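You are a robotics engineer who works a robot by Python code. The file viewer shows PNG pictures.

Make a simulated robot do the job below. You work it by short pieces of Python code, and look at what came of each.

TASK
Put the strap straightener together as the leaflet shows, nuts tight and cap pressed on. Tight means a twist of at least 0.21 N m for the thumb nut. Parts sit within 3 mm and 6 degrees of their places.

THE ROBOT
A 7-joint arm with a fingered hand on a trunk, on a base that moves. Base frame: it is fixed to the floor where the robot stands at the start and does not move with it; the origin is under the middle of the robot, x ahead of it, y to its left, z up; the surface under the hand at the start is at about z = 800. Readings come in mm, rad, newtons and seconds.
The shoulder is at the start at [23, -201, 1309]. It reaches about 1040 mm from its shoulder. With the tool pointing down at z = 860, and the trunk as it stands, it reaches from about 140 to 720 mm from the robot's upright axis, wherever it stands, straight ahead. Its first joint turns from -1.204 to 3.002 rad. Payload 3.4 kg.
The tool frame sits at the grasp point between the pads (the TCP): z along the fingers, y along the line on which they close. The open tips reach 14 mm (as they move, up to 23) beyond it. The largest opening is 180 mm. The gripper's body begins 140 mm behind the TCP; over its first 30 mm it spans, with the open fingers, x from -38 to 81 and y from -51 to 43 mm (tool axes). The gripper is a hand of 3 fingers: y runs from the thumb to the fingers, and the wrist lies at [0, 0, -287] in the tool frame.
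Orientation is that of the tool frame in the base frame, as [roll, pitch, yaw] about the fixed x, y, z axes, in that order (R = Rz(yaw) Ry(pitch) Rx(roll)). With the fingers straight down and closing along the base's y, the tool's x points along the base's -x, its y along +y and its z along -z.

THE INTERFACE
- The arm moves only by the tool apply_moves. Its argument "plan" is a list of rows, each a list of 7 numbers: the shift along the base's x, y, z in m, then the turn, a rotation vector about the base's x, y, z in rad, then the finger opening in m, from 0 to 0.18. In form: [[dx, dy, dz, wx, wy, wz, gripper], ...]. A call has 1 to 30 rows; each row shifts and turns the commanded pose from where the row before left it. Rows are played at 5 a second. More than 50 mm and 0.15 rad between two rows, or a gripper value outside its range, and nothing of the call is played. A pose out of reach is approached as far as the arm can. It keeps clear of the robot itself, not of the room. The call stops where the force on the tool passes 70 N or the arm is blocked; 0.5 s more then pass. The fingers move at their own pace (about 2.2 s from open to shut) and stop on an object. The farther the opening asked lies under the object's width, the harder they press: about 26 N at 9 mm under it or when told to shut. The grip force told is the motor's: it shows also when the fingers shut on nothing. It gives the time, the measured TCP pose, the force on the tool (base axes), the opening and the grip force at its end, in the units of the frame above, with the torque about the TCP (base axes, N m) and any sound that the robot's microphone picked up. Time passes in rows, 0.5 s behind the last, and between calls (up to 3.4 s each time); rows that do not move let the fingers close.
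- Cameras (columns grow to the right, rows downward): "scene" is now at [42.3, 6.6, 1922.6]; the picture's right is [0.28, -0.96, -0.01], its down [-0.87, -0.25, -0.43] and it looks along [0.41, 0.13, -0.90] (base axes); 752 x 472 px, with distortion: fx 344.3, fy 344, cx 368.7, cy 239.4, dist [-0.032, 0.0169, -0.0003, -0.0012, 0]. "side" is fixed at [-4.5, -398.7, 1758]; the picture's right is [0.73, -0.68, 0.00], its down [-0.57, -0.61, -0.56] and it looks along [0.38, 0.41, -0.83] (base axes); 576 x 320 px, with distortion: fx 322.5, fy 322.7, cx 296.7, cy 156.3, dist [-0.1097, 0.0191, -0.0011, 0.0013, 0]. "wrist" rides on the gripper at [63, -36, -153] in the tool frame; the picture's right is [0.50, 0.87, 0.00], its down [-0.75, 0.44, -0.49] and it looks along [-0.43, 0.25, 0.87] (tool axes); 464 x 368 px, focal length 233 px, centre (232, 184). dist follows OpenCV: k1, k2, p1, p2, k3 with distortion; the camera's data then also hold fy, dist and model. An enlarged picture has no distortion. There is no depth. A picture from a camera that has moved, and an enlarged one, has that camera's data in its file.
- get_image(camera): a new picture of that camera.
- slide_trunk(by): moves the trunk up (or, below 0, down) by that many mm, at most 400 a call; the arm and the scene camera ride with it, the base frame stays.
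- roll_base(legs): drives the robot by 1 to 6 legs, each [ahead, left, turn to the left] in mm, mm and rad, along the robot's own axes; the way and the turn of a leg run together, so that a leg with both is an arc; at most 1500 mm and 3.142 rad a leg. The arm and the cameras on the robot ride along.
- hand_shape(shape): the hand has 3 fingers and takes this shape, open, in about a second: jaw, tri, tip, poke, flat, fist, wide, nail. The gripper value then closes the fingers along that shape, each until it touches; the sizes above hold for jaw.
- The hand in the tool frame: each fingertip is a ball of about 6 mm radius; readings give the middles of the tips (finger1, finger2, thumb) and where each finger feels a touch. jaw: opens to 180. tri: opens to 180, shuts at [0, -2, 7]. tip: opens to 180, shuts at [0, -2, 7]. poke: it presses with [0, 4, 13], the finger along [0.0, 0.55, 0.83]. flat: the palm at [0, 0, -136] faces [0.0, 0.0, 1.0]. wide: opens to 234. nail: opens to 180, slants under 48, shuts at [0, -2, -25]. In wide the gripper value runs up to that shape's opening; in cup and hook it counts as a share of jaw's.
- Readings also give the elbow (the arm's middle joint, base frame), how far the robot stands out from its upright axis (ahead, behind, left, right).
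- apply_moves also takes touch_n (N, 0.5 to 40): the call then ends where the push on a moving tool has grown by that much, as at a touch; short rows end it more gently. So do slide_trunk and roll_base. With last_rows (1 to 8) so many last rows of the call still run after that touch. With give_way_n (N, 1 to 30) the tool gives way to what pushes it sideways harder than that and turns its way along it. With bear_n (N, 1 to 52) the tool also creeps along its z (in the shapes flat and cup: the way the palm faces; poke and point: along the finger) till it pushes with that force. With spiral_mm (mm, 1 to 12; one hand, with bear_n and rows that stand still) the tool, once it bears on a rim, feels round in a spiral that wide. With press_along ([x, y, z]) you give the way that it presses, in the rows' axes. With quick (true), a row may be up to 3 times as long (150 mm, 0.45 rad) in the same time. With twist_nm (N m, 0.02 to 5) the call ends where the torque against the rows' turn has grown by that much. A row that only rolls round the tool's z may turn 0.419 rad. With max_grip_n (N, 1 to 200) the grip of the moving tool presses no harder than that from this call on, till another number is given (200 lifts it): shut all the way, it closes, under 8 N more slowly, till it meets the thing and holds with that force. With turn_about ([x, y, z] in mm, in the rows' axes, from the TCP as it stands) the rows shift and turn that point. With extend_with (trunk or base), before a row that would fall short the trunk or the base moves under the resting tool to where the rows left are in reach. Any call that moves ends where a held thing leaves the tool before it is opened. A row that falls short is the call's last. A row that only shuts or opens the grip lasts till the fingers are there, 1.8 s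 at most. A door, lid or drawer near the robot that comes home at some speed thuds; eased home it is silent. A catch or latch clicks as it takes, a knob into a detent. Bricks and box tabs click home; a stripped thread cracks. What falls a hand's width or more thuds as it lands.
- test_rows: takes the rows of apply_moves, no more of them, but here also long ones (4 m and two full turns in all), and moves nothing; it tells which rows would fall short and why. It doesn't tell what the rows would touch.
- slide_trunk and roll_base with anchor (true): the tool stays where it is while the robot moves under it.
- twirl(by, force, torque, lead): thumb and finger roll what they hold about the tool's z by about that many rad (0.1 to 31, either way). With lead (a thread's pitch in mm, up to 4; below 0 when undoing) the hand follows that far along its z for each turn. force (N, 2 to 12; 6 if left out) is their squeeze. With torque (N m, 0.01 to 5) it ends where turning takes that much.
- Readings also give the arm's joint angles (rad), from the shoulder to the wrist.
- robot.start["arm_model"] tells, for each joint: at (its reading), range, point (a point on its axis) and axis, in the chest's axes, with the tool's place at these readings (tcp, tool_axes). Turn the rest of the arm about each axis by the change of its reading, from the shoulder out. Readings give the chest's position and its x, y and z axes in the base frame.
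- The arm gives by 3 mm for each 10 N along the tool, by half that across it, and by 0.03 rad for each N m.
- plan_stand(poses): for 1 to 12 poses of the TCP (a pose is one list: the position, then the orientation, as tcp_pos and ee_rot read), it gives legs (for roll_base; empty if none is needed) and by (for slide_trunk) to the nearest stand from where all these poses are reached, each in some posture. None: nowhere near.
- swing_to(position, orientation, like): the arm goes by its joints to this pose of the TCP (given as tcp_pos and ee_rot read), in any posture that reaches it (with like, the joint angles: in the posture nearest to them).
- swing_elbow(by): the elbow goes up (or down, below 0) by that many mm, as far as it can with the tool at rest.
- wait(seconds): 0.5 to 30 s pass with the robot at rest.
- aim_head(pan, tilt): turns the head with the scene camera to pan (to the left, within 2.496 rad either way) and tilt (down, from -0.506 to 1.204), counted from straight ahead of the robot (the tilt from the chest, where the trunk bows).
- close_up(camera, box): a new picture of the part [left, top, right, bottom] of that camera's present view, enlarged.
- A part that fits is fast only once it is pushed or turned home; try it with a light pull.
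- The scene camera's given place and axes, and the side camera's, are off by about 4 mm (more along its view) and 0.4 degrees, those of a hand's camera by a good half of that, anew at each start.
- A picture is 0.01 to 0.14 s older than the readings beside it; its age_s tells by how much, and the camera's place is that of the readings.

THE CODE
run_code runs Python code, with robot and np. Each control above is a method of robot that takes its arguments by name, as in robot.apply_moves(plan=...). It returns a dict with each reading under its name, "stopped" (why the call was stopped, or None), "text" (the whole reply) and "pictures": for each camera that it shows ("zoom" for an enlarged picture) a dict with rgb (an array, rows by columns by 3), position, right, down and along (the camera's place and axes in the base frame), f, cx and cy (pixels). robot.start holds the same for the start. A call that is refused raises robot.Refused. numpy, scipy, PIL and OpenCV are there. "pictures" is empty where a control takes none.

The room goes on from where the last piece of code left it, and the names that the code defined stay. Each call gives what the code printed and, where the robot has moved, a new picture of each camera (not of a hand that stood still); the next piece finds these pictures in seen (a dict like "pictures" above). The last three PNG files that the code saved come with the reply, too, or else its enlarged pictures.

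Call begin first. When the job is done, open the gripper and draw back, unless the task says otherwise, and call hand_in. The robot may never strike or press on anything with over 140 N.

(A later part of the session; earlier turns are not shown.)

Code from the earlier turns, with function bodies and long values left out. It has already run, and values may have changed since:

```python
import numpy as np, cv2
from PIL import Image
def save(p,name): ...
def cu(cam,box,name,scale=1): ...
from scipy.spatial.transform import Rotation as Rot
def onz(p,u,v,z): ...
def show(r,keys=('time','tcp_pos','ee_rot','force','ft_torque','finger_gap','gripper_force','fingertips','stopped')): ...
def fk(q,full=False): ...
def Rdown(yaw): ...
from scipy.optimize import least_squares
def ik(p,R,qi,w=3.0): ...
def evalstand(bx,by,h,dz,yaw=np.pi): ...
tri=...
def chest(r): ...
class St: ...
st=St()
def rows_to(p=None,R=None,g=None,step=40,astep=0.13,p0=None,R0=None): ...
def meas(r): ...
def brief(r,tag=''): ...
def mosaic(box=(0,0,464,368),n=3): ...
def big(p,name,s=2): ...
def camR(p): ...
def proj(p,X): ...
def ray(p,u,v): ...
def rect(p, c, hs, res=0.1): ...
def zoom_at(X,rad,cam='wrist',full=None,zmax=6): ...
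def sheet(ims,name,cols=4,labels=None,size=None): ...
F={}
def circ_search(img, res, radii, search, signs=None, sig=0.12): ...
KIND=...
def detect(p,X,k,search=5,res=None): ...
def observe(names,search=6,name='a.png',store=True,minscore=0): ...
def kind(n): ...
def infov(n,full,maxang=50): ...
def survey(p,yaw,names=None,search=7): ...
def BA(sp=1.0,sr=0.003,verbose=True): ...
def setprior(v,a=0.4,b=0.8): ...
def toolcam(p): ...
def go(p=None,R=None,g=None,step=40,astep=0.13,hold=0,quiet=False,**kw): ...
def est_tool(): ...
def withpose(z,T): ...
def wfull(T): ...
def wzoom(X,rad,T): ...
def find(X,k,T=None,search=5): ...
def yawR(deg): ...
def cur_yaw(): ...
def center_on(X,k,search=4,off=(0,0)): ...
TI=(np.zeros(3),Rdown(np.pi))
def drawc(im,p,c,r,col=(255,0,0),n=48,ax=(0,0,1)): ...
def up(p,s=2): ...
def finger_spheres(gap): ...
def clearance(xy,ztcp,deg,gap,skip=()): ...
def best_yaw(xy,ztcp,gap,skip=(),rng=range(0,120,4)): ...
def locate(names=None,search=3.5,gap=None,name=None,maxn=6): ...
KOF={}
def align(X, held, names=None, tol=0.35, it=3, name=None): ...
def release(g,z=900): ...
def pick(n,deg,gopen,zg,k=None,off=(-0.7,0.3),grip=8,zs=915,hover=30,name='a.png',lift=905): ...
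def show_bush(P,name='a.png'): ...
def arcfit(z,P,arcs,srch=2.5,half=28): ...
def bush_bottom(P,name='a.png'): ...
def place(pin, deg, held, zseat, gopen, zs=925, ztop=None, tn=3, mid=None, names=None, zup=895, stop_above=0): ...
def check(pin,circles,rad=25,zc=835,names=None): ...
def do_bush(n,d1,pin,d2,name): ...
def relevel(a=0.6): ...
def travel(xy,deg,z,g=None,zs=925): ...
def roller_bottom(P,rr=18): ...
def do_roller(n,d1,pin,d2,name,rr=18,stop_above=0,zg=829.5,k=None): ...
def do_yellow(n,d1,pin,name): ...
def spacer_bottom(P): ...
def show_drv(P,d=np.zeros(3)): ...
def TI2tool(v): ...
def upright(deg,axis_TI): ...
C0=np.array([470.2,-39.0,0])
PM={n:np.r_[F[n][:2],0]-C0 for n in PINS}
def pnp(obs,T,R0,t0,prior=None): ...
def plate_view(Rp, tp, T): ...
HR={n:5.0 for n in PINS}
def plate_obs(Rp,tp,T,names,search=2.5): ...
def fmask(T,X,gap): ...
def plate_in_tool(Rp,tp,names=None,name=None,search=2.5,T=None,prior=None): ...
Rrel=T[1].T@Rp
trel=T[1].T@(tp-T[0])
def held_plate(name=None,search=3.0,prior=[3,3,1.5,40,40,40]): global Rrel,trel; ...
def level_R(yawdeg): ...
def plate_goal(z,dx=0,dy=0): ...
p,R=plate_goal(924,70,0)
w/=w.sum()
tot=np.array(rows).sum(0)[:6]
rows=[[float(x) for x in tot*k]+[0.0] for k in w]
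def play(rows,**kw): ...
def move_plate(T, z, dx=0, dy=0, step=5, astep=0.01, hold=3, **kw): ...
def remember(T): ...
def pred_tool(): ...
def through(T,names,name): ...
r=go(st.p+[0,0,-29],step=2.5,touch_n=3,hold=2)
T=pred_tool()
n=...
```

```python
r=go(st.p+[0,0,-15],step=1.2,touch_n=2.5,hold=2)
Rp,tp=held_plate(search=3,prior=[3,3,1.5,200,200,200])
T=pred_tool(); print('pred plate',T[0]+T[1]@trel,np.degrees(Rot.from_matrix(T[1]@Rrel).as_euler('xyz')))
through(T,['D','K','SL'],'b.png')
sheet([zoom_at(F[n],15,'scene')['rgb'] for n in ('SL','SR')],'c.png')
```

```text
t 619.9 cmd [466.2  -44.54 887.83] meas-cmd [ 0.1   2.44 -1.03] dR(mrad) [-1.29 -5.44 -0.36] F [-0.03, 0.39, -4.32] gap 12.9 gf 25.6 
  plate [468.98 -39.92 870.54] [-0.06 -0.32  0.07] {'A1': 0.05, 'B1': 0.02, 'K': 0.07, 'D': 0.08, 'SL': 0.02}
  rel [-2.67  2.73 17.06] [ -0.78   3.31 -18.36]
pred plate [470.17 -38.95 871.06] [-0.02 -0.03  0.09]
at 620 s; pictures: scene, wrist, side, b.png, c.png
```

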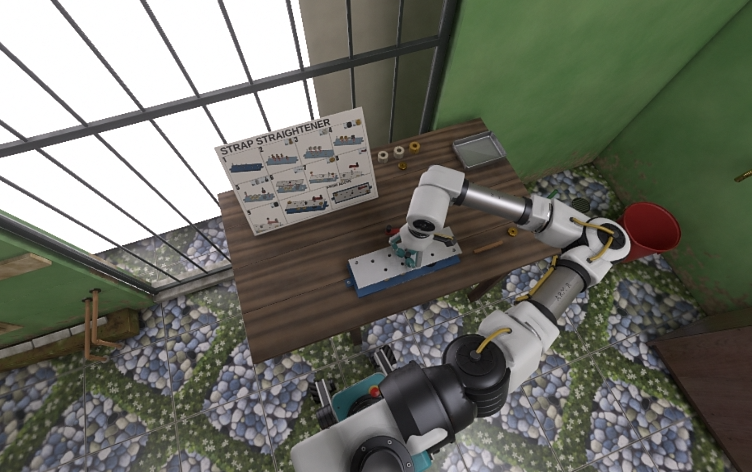

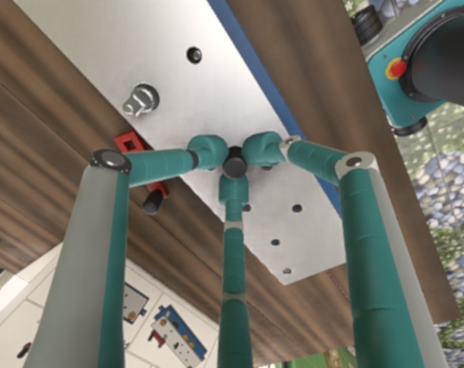

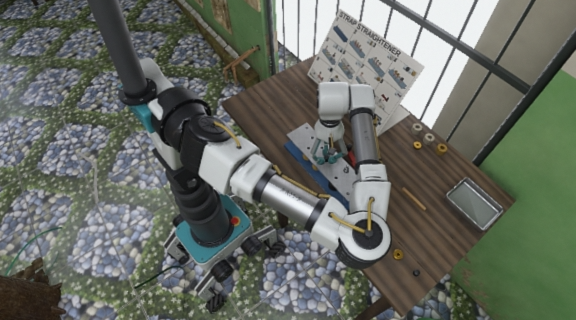

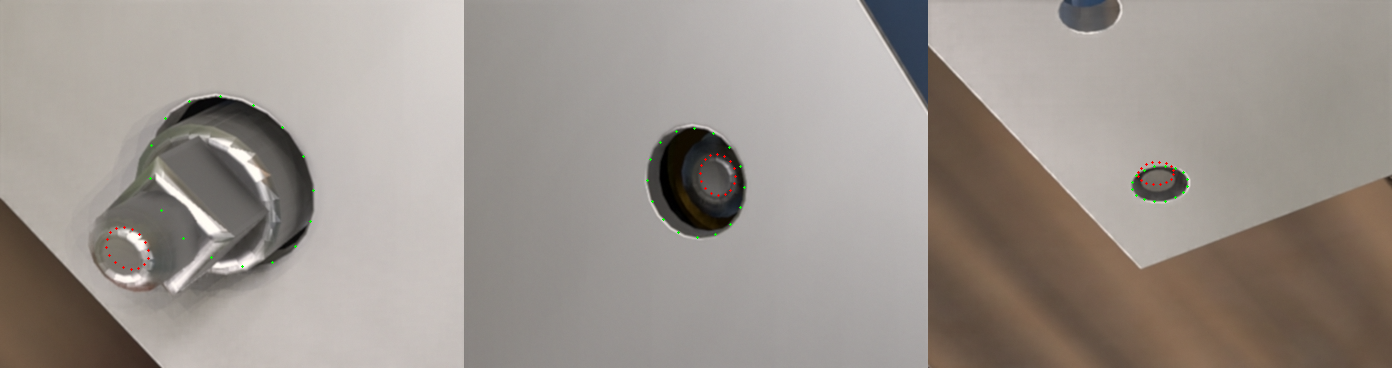

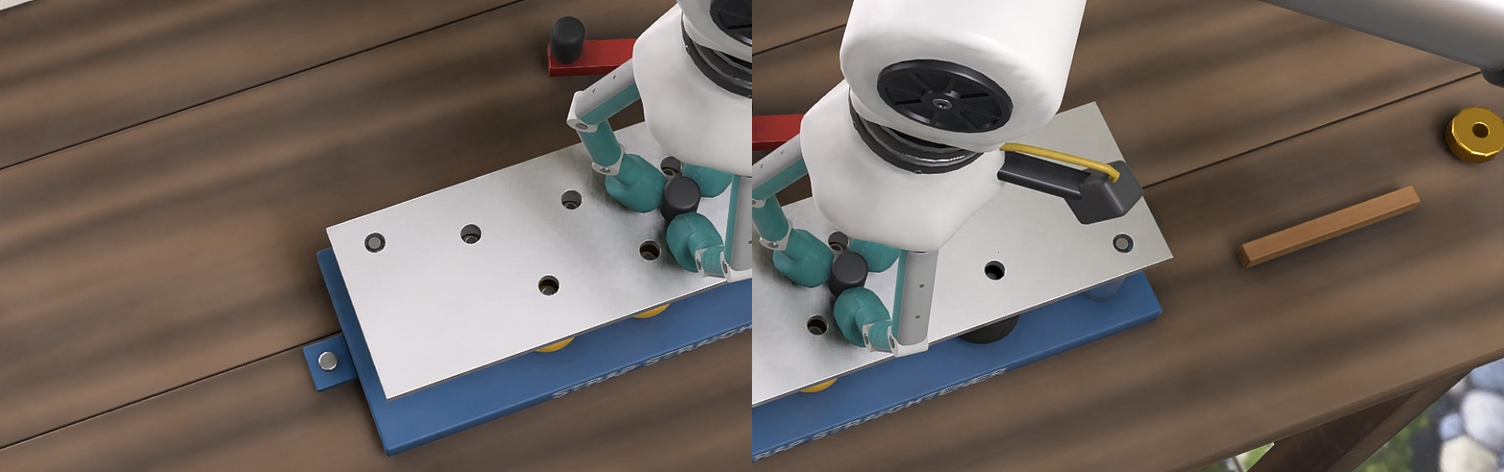

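```python
r=go(st.p+[0,0,-21],step=1.2,touch_n=6,hold=2)
Rp,tp=held_plate(search=3,prior=[3,3,1.5,200,200,200])
T=pred_tool(); print('pred plate',T[0]+T[1]@trel,np.degrees(Rot.from_matrix(T[1]@Rrel).as_euler('xyz')))
through(T,['D','K','SL','B1','A1'],'b.png')
sheet([zoom_at(F[n],15,'scene')['rgb'] for n in ('SL','SR')],'c.png')
```

```text
t 624.0 cmd [466.2  -44.54 870.7 ] meas-cmd [0.7  2.94 0.  ] dR(mrad) [-2.86 -3.86  0.58] F [-0.5, 0.0, -4.2] gap 13.4 gf 25.9 STOP:stopped in row 18: the force on the tool changed by as much as was asked; the commanded pose now lies on the row's line, as far along as the tool got
  plate [469.08 -39.81 853.96] [-0.14 -0.19  0.11] {'A1': 0.02, 'B1': 0.01, 'K': 0.06, 'D': 0.07, 'SL': 0.01}
  rel [-2.53  2.69 16.9 ] [ -0.79   3.37 -18.37]
pred plate [470.05 -39.03 854.08] [-0.03  0.03  0.09]
at 624 s; pictures: scene, wrist, side, b.png, c.png
```

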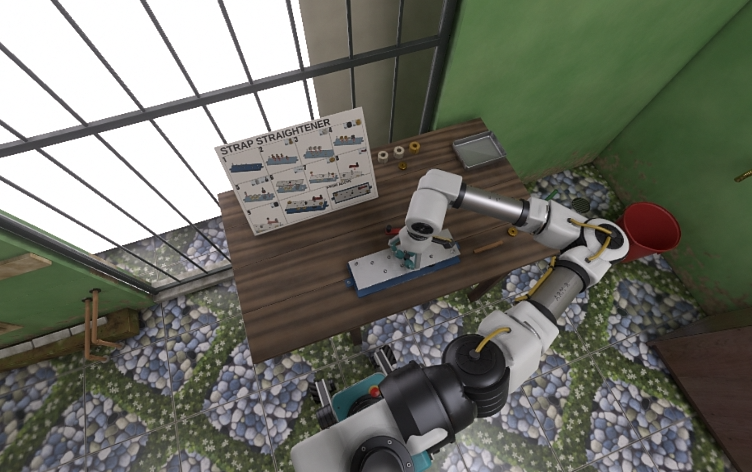

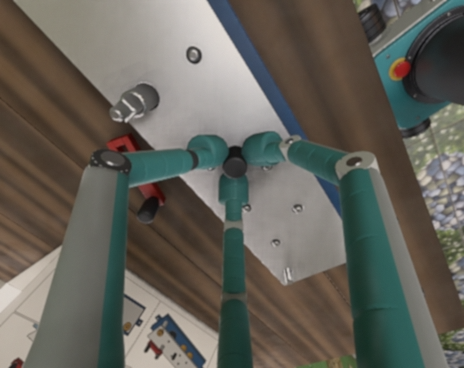

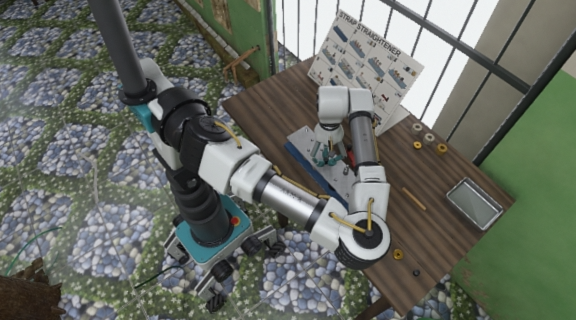

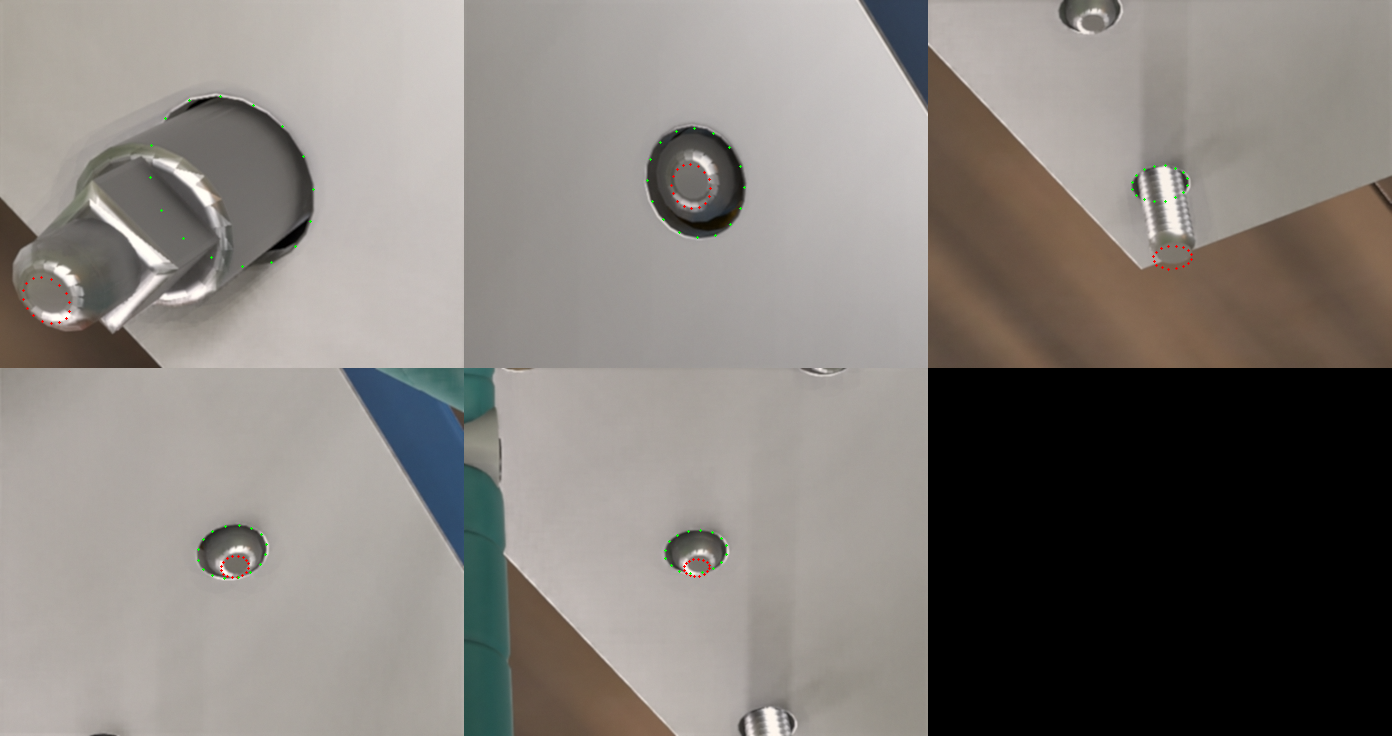

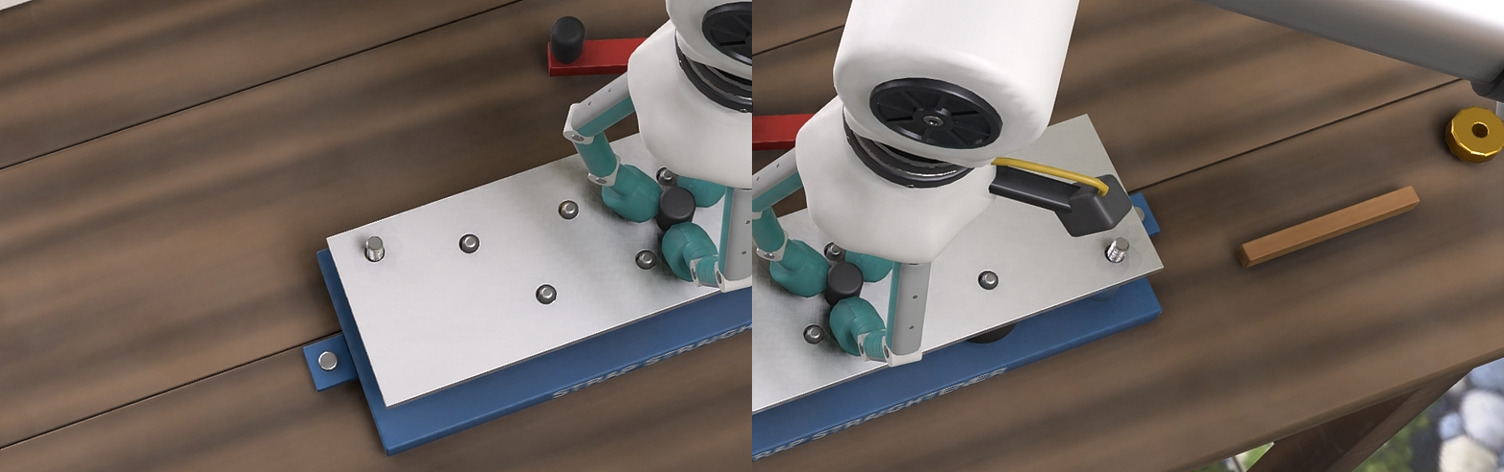

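```python
r=go(st.p+[0,0,-1.5],step=0.5,hold=3)
release(0.034,935)
relevel(); go(R=yawR(20),hold=1)
PLZ=854.5
travel([420,-420],30,900,g=0.17,zs=935)
T1=est_tool(); W=robot.get_image(camera='wrist')['pictures']['wrist']; big(W,'a.png',2); WA=withpose(W,T1)
zN1=wzoom(np.array([415,-403,808.]),25,T1); zC1=wzoom(np.array([402,-462,810.]),25,T1)
sheet([up(zN1,1.5),up(zC1,1.5)],'b.png')
```

```text
t 625.9 cmd [466.2  -44.54 869.2 ] meas-cmd [0.5  2.74 1.1 ] dR(mrad) [-3.18 -6.07 -0.48] F [-0.9, -0.09, 0.13] gap 13.5 gf 25.6 
 t 631.7 cmd [466.2  -44.54 935.  ] meas-cmd [ 2.8   1.64 -1.5 ] dR(mrad) [-1.29 -5.44 -0.36] F [0.8, 0.1, 0.0] gap 33.8 gf 0.1 
 t 632.7 cmd [466.2  -44.54 935.  ] meas-cmd [ 1.4   1.44 -1.9 ] dR(mrad) [ 2.52 -2.27  1.53] F [-0.1, -0.1, 0.9] gap 33.8 gf 0.0 
 t 636.7 cmd [ 420. -420.  900.] meas-cmd [-0.4  1.7 -3.2] dR(mrad) [-2.25 -1.29 -3.01] F [0.36, -0.15, 0.01] gap 171.1 gf 0.1
at 637 s; pictures: scene, wrist, side, a.png, b.png
```

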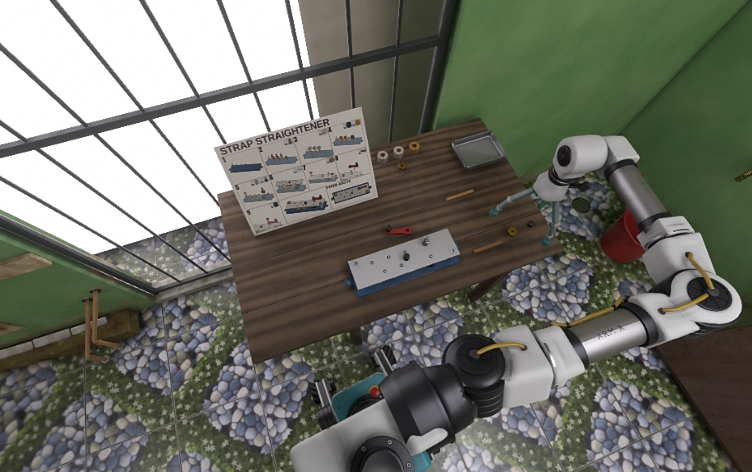

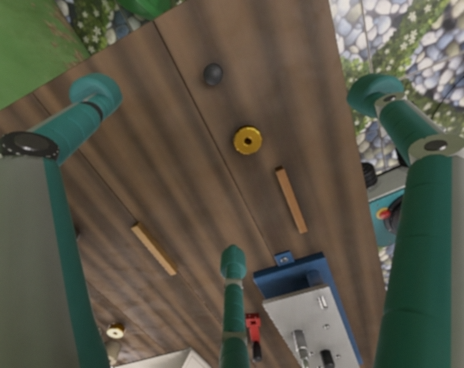

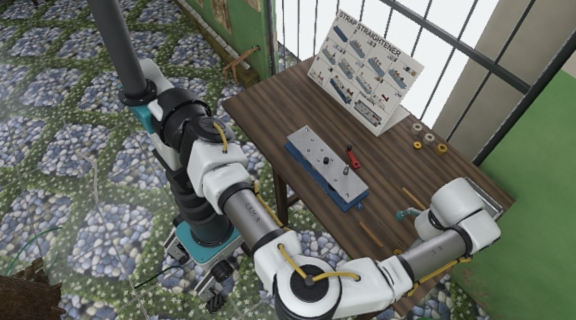

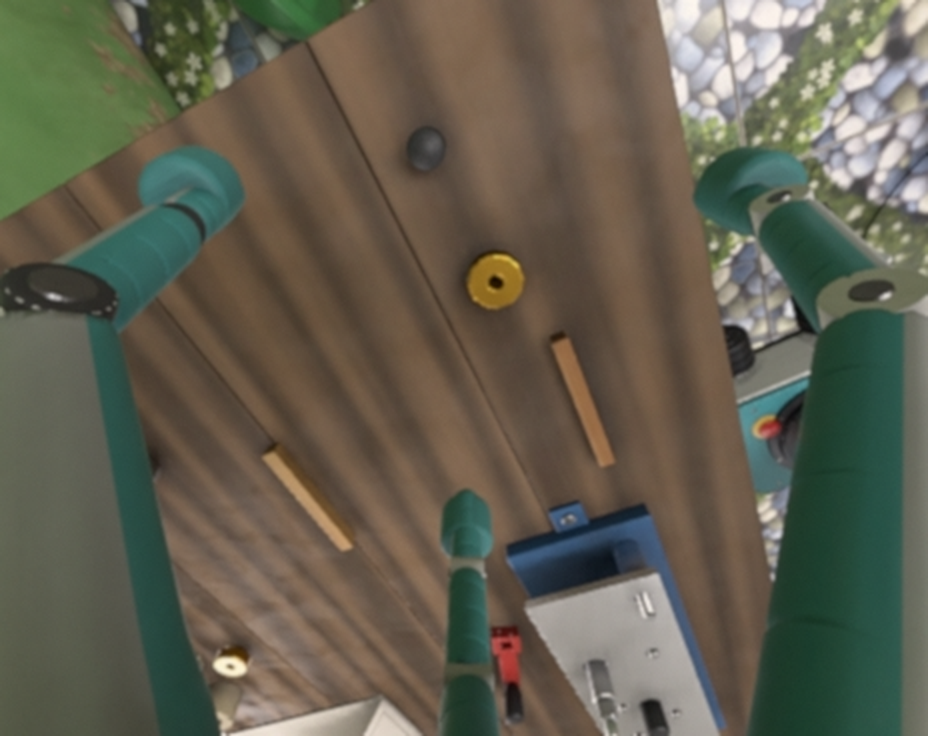

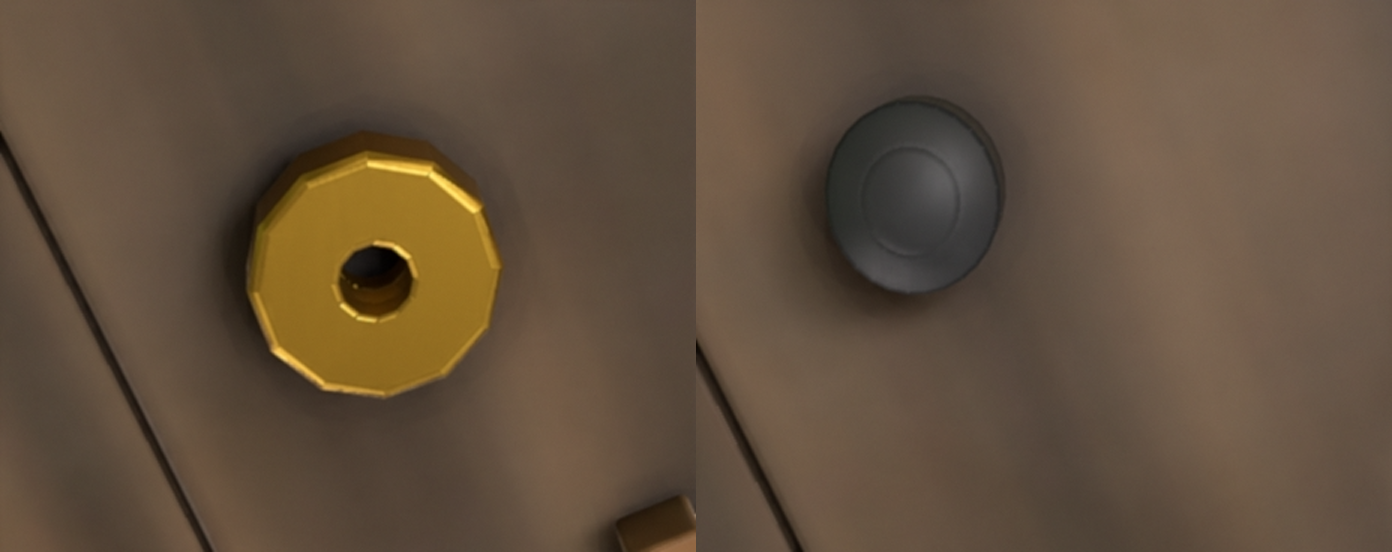

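```python
travel([420,-430],130,880,g=0.17,zs=880)
T2=est_tool()
zN2=wzoom(np.array([415,-403,808.]),25,T2); zC2=wzoom(np.array([402,-462,810.]),25,T2)
sheet([up(zN2,1.5),up(zC2,1.5)],'b.png')
```

```text
t 641.2 cmd [ 420. -430.  880.] meas-cmd [ 0.2  1.3 -2.6] dR(mrad) [ 2.56  0.07 -0.34] F [0.22, -0.07, -0.01] gap 171.1 gf 0.0
at 641 s; pictures: scene, wrist, side, b.png
```

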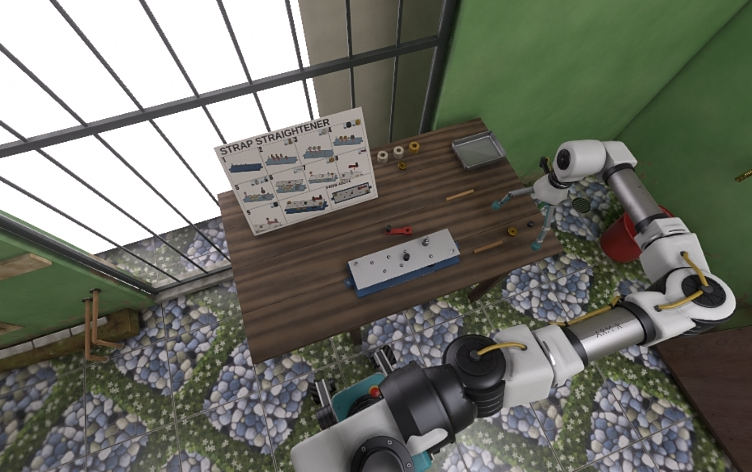

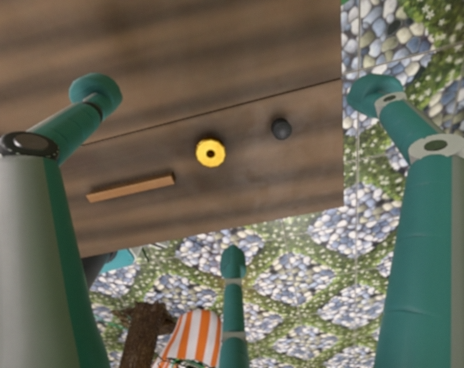

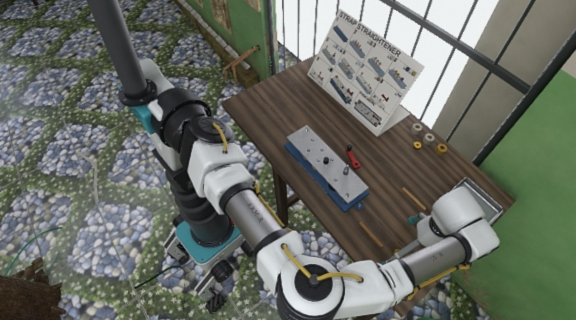

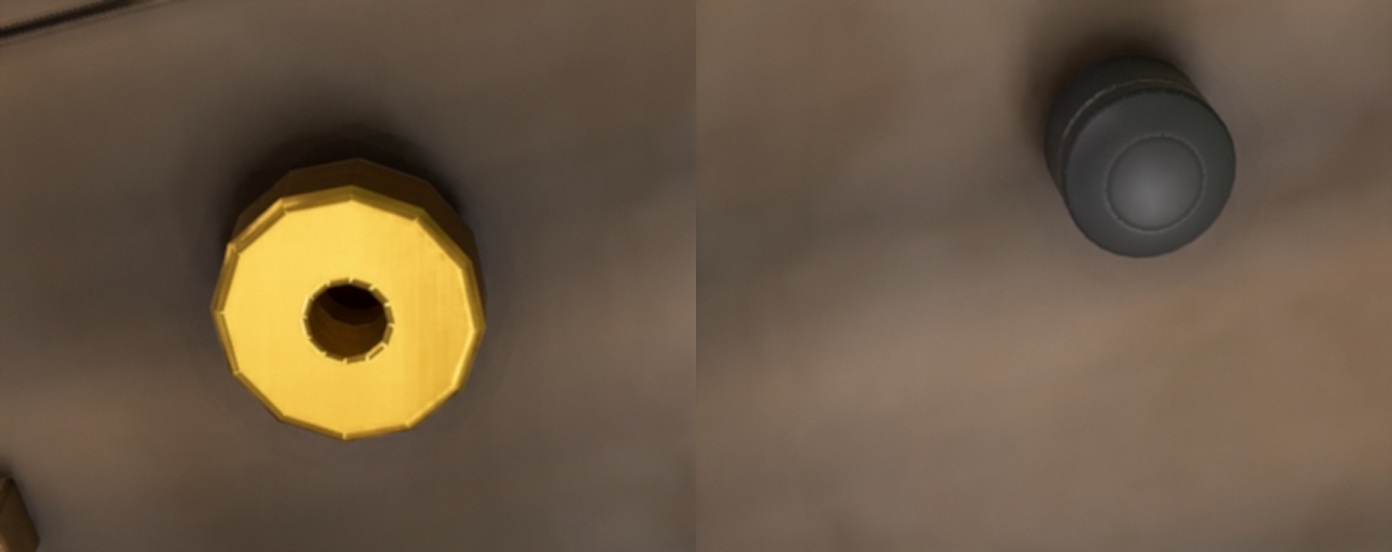

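```python
N=tri([ray(zN1,376/1.5,281/1.5),ray(zN2,349/1.5,321/1.5)]); print('nut',N)
Cp=tri([ray(zC1,(911-696)/1.5,201/1.5),ray(zC2,(1155-696)/1.5,182/1.5)]); print('cap',Cp)
# height of the nut's side: the same corner at top and bottom
o,d=ray(zN2,358/1.5,158/1.5); A=onz(zN2,356/1.5,185/1.5,810)
t=np.linalg.norm(A[:2]-o[:2])/np.linalg.norm(d[:2]); print('corner top',A,'bottom z',(o+t*d)[2], 'R',np.linalg.norm(onz(zN2,212/1.5,307/1.5,810)-onz(zN2,486/1.5,322/1.5,810))/2)
print('hole',np.linalg.norm(onz(zN2,303/1.5,320/1.5,811)-onz(zN2,396/1.5,322/1.5,811))/2)
print('cap R',np.linalg.norm(onz(zC1,(826-696)/1.5,197/1.5,818)-onz(zC1,(998-696)/1.5,197/1.5,818))/2)
F['n2']=np.r_[N[0][:2],811]; F['cap']=Cp[0].copy()
```

```text
nut (array([ 411.8 , -402.36,  813.09]), [np.float64(0.12904511100625538), np.float64(0.12904511100622584)])
cap (array([ 409.89, -475.32,  814.88]), [np.float64(0.09703330621740826), np.float64(0.09703330621745268)])
corner top [ 425.07 -408.26  810.  ] bottom z 800.9977009993555 R 15.359549468663968
hole 5.198923664557076
cap R 8.645853456065272
at 641 s; pictures: none, as the robot has not moved
```

```python
KIND['nut']=([14.8,4.4],[0,0])
F['n2'][2]=811.3
def nut_down(n,deg,zs=870):
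    travel(F[n],deg,840,g=0.046,zs=zs)
    d,e,im,z=center_on(F[n],'nut',5,(-0.3,0.5)); T=est_tool(); F[n]=T[0]+T[1]@e
    go(st.p+d,quiet=True); go([st.p[0],st.p[1],822],step=6,touch_n=3,hold=1,quiet=True)
    d,e,im,z=center_on(F[n],'nut',4,(-0.3,0.5))
    if np.linalg.norm(d)>0.5: go(st.p+d,quiet=True)
    r=go([st.p[0],st.p[1],809],step=0.7,touch_n=2)
    print(r.get('touch'))
    z=wzoom(np.array([0,0,-8.]),26,TI)
    return z
z=nut_down('n2',113)
a=up(z,2); P,sc,s,im,_=find(np.array([0,0,-3.]),'nut',TI,4); print(P,sc,s)
drawc(a,z,P,14.8); drawc(a,z,P,4.4); drawc(a,z,P-[0,0,9.2],15,(0,255,0)); Image.fromarray(a).save('a.png')
```

```text
t 643.7 cmd [ 411.8  -402.36  840.  ] meas-cmd [ 0.2   1.36 -2.7 ] dR(mrad) [-2.99 -0.63  3.37] F [-0.3, -0.26, -0.11] gap 46.5 gf 0.1 
  part in tool [ 0.25  0.31 27.62] scale 0.985 score 6.7
  part in tool [-0.08  0.96  9.86] scale 0.982 score 6.5
 t 648.4 cmd [ 411.86 -403.17  814.8 ] meas-cmd [1.74 2.77 0.  ] dR(mrad) [-2.46  0.68  3.37] F [0.0, -0.4, 0.7] gap 46.9 gf 0.1 STOP:stopped in row 12: the force on the tool changed by as much as was asked; the commanded pose now lies on the row's line, as far along as the tool got
None
[-0.32  1.47 -3.  ] 0.972 6.296588766186982
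at 648 s; pictures: scene, wrist, side, a.png
```

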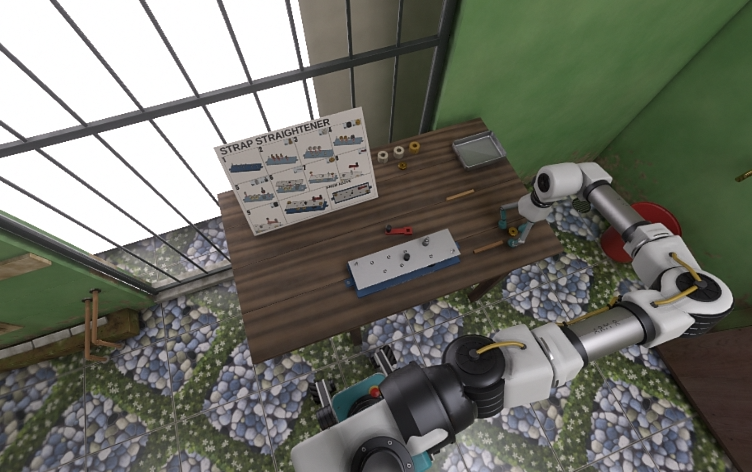

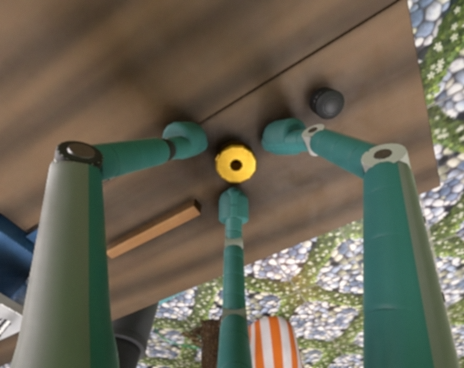

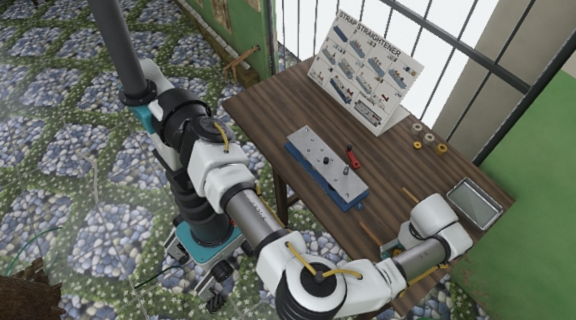

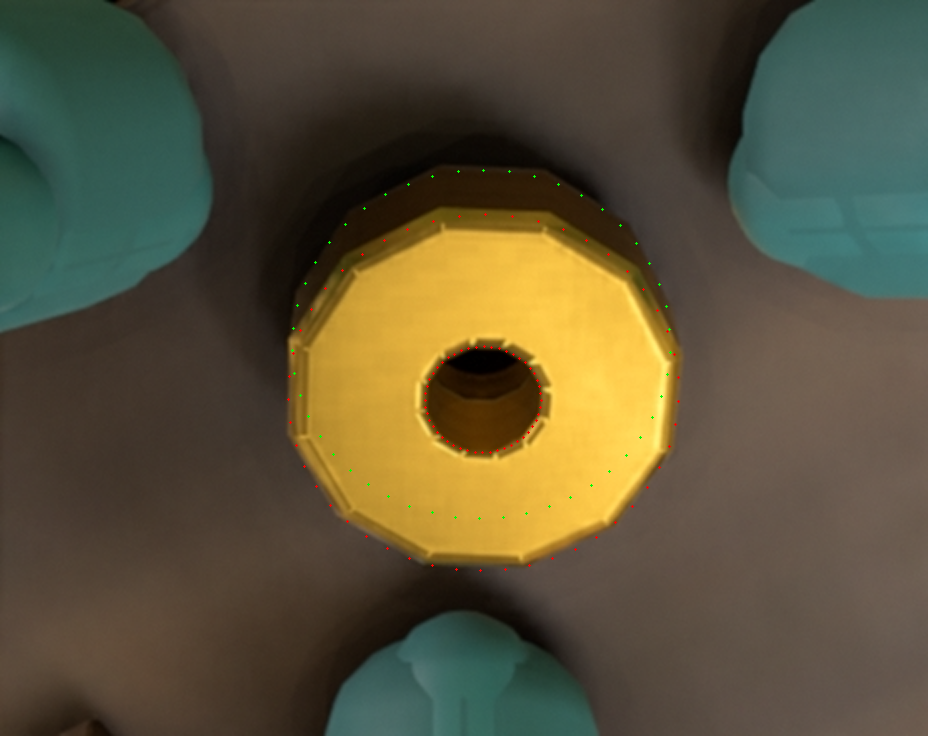

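```python
KIND['nut']=([14.65,4.3],[0,0])
def nut_grab(n):
    go(st.p+[0,0,1.5],hold=1,quiet=True)
    P,sc,s,im,_=find(np.array([0,0,-4.5]),'nut',TI,4); d=st.R@TI2tool(P-[0.3,0.5,0]); d[2]=0
    if np.linalg.norm(d)>0.5: go(st.p+d,hold=1,quiet=True)
    P0,sc,s,im,z0=find(np.array([0,0,-4.5]),'nut',TI,4); print('before',P0,sc,s)
    r=go(g=0.0,hold=3,max_grip_n=5); r=go(hold=3,max_grip_n=10); print(r.get('touch'))
    go(st.p+[0,0,10],step=4,quiet=True); go([st.p[0],st.p[1],860],step=15,hold=2)
    return held_nut(P0)
def held_nut(P0):
    P,sc,s,im,_=find(P0,'nut',TI,4); print('held',P,sc,s)
    z=wzoom(np.array([0,0,-8.]),22,TI)
    a=up(z,2); drawc(a,z,P,14.65); drawc(a,z,P,4.3); drawc(a,z,P-[0,0,9.2],14.65,(0,255,0))
    return P,a
P,a=nut_grab('n2'); Image.fromarray(a).save('a.png')
```

```text
before [ 0.49  0.22 -4.5 ] 0.997 6.190575331920992
 t 651.5 cmd [ 412.2  -403.69  816.3 ] meas-cmd [ 1.8   0.79 -1.6 ] dR(mrad) [-2.07 -0.24  3.37] F [0.09, 0.09, -0.08] gap 26.1 gf 3.8 
 t 652.4 cmd [ 412.2  -403.69  816.3 ] meas-cmd [ 1.6   0.79 -1.7 ] dR(mrad) [-2.07 -0.24  3.37] F [-0.08, 0.32, 0.09] gap 27.3 gf 7.6 
[[12.9, 8.8, 6.7], [-13.0, 6.7, 6.9], [-0.2, -14.1, 7.2]]
 t 654.5 cmd [ 412.2  -403.69  860.  ] meas-cmd [ 0.3   1.49 -0.3 ] dR(mrad) [-2.99 -0.63  3.37] F [-0.28, 0.0, -0.67] gap 27.3 gf 6.9 
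held [ 0.45  0.81 -4.5 ] 1.0210000000000001 5.19387927143206
at 655 s; pictures: scene, wrist, side, a.png
```

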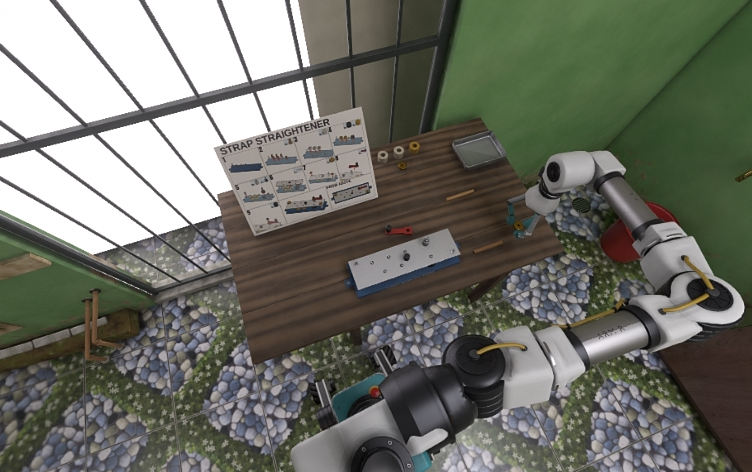

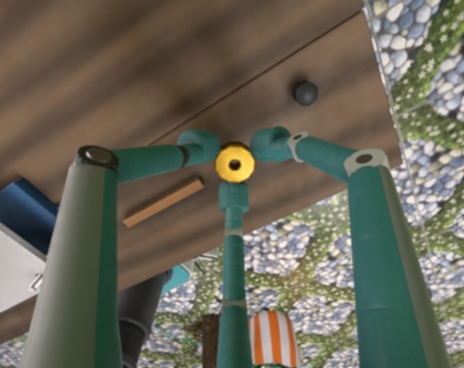

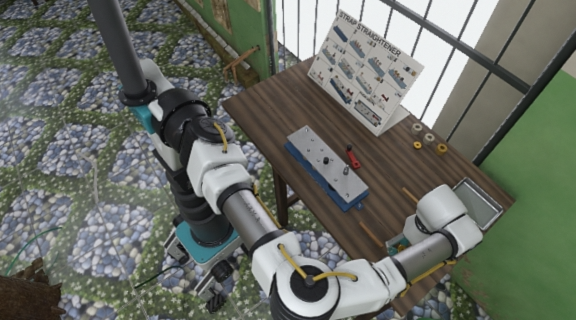

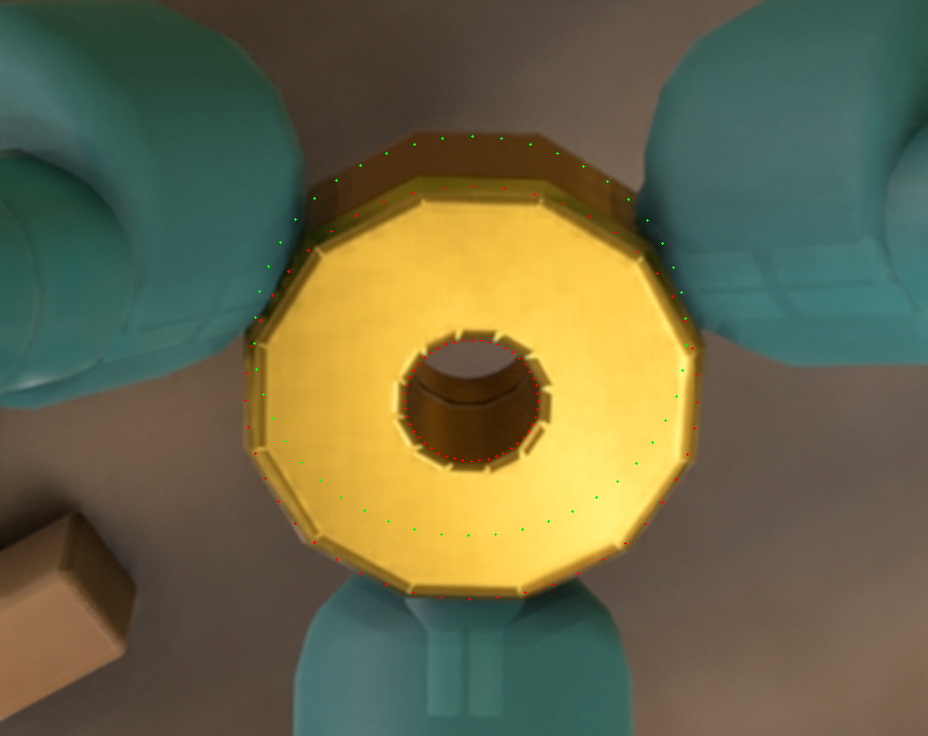

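```python
zh=wzoom(np.array([0,0,-8.]),22,TI)
def poly_pose(z,pts,Rr=None,z0=-3.0):
    uv=np.array(pts)/2
    P3=np.array([onz(z,u,v,z0) for u,v in uv]); c=P3.mean(0); ang=np.arctan2(*(P3-c)[:,1::-1].T); 
    sgn=np.sign(np.sin(ang[1]-ang[0]))
    def model(x):
        th=x[5]+sgn*np.arange(12)*np.pi/6; rr=Rr or x[2]; zz=x[2] if Rr else z0
        return Rot.from_rotvec([x[3],x[4],0]).apply(np.c_[rr*np.cos(th),rr*np.sin(th),0*th])+[x[0],x[1],zz]
    s=least_squares(lambda x:(proj(z,model(x))-uv).ravel(),[c[0],c[1],z0 if Rr else 14.5,0,0,ang[0]])
    print(s.x[:3],'tilt',np.degrees(s.x[3:5]),'rms px',np.sqrt(np.mean(s.fun**2))); return s.x
xa=poly_pose(z,[(443,228),(545,231),(628,281),(668,362),(665,448),(609,521),(523,558),(428,555),(349,511),(305,436),(308,348),(357,272)],z0=-2.8)
xb=poly_pose(zh,[(424,199),(543,202),(641,260),(688,352),(685,455),(622,544),(523,591),(412,588),(316,537),(264,448),(266,346),(321,251)],Rr=xa[2])
Hn=P+[0,0,-10.3]
travel(F['SR'],250,895,zs=925)
print(st.r['joint angles'],[l for l in st.r['text'].split('\n') if 'allow' in l])
T,e=align(F['SR'],Hn,['K','A3','B2','A2','B1','Dtip'],tol=0.35,it=4,name='b.png')
big(zoom_at(F['SR'],30,'scene'),'c.png',1.5)
```

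```text
[-0.56  1.54 14.16] tilt [-0.29  0.58] rms px 0.6802787242125186
[ 0.11  0.89 -3.88] tilt [-0.59 -1.35] rms px 0.7556123065557585
 t 661.5 cmd [ 426.41 -175.15  895.  ] meas-cmd [ 0.39  1.25 -2.1 ] dR(mrad) [-1.83 -2.09 -5.73] F [-0.06, -0.16, -0.55] gap 27.0 gf 7.8 
[1.162, 1.728, -1.117, 2.121, -1.532, 1.504, -2.375] ["joints allow a turn about the tool's z of: [5.411, -0.524]"]
  locate: shift [ 0.17  1.15  1.15  0.67  0.18 -0.15] res {'K': 0.06, 'Dtip': 0.06} tool-cmd [0.32 1.65 0.31]
  error [ -0.95  -0.93 -12.03]
  locate: shift [ 0.18  1.34  0.78  0.58  0.11 -0.12] res {'K': 0.05, 'Dtip': 0.04} tool-cmd [0.27 2.37 0.86]
  error [  0.05  -0.72 -12.59]
  locate: shift [-0.18  1.13  0.86  0.7   0.17 -0.17] res {'K': 0.06, 'Dtip': 0.06} tool-cmd [-0.02  1.61  0.66]
  error [  0.3    0.76 -12.39]
  locate: shift [-0.1   0.67  0.59  0.6   0.1  -0.26] res {'K': 0.05, 'Dtip': 0.04} tool-cmd [0.1  0.81 0.19]
  error [ -0.12   0.8  -11.92]
at 663 s; pictures: scene, wrist, side, b.png, c.png
```

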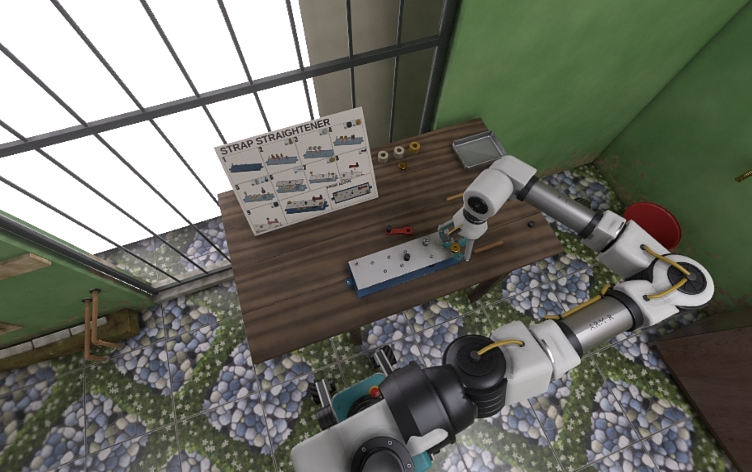

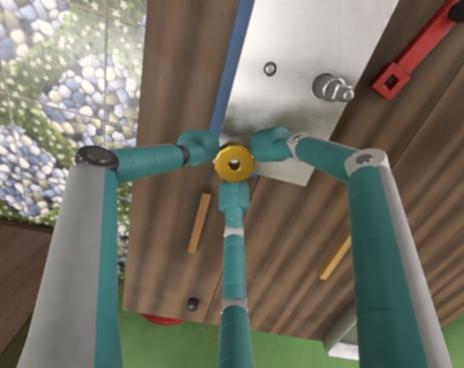

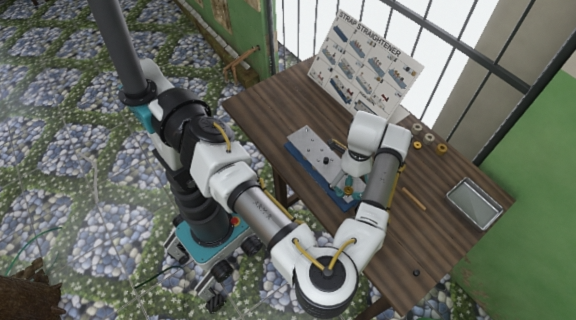

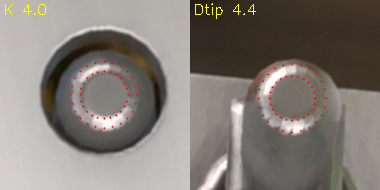

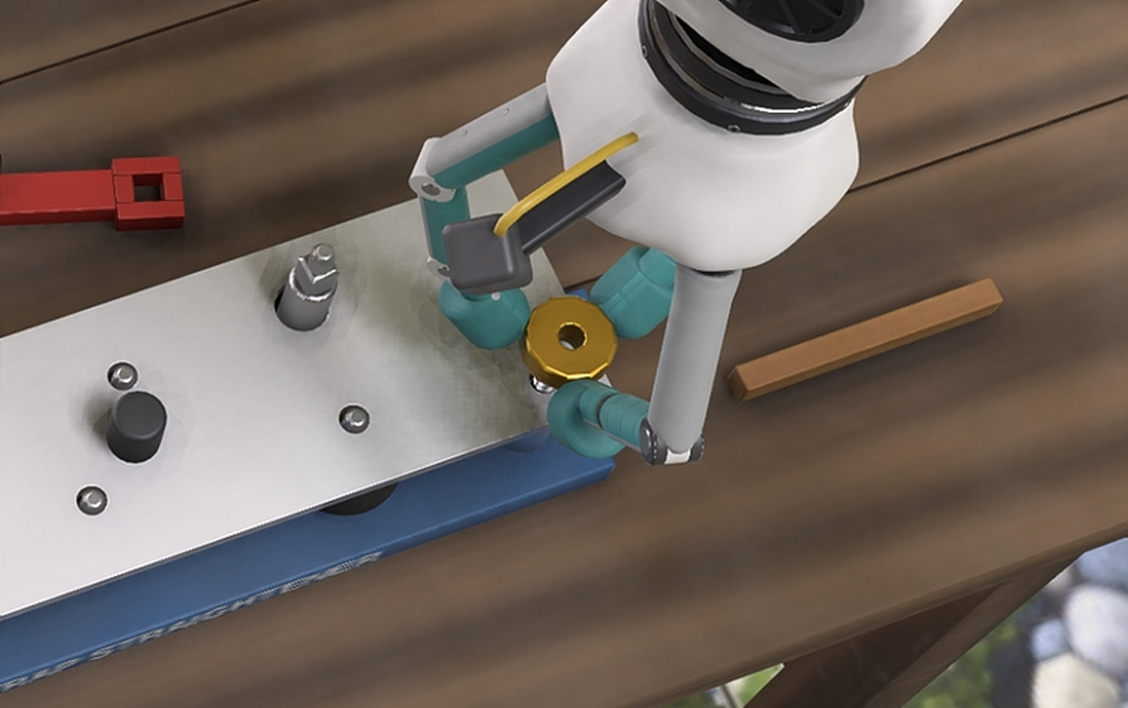

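```python
Hn=np.array([0.25,0.88,-15.])
go([st.p[0],st.p[1]+0.4,886],step=3,hold=2)
T,e=align(F['SR'],Hn,['K','A3','B2','A2','B1','Dtip'],tol=0.4,it=3)
r=go([st.p[0],st.p[1],868],step=0.6,touch_n=2.5); print(r['force'],r['ft_torque'],r.get('touch'))
T,_,_=locate(['K','Dtip']); print('nut bottom',T[0]+T[1]@TI2tool(Hn))
P2,a=held_nut(P); Image.fromarray(a).save('a.png')
```

```text
t 664.6 cmd [ 425.8  -175.64  886.  ] meas-cmd [ 0.8   1.24 -0.1 ] dR(mrad) [-1.83 -2.09 -5.73] F [0.12, -0.15, -0.82] gap 27.1 gf 6.8 
  locate: shift [-0.01  0.65  0.48  0.52  0.04 -0.27] res {'K': 0.04, 'Dtip': 0.04} tool-cmd [0.31 1.14 0.44]
  error [-0.47 -0.1  -2.96]
  locate: shift [ 0.18  0.73  0.55  0.37  0.05 -0.13] res {'K': 0.03, 'Dtip': 0.03} tool-cmd [0.64 1.3  0.47]
  error [-0.34 -0.15 -2.99]
 t 667.7 cmd [ 425.33 -175.74  881.2 ] meas-cmd [1.07 0.74 0.  ] dR(mrad) [-1.83 -2.09 -5.73] F [1.2, -0.8, -0.5] gap 27.4 gf 9.6 STOP:stopped in row 10: the force on the tool changed by as much as was asked; the commanded pose now lies on the row's line, as far along as the tool got
[1.2, -0.8, -0.5] [0.01, -0.02, -0.02] [[13.1, 7.3, 5.9], [-11.9, 7.6, 5.9], [-0.8, -15.2, 7.4]]
  locate: shift [ 0.13  0.31  1.42  0.77  0.15 -0.36] res {'K': 0.07, 'Dtip': 0.08} tool-cmd [0.55 0.6  1.42]
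nut bottom [ 426.65 -175.69  867.62]
held [ 0.96  0.43 -4.5 ] 1.0090000000000001 6.125083515311092
at 668 s; pictures: scene, wrist, side, a.png
```

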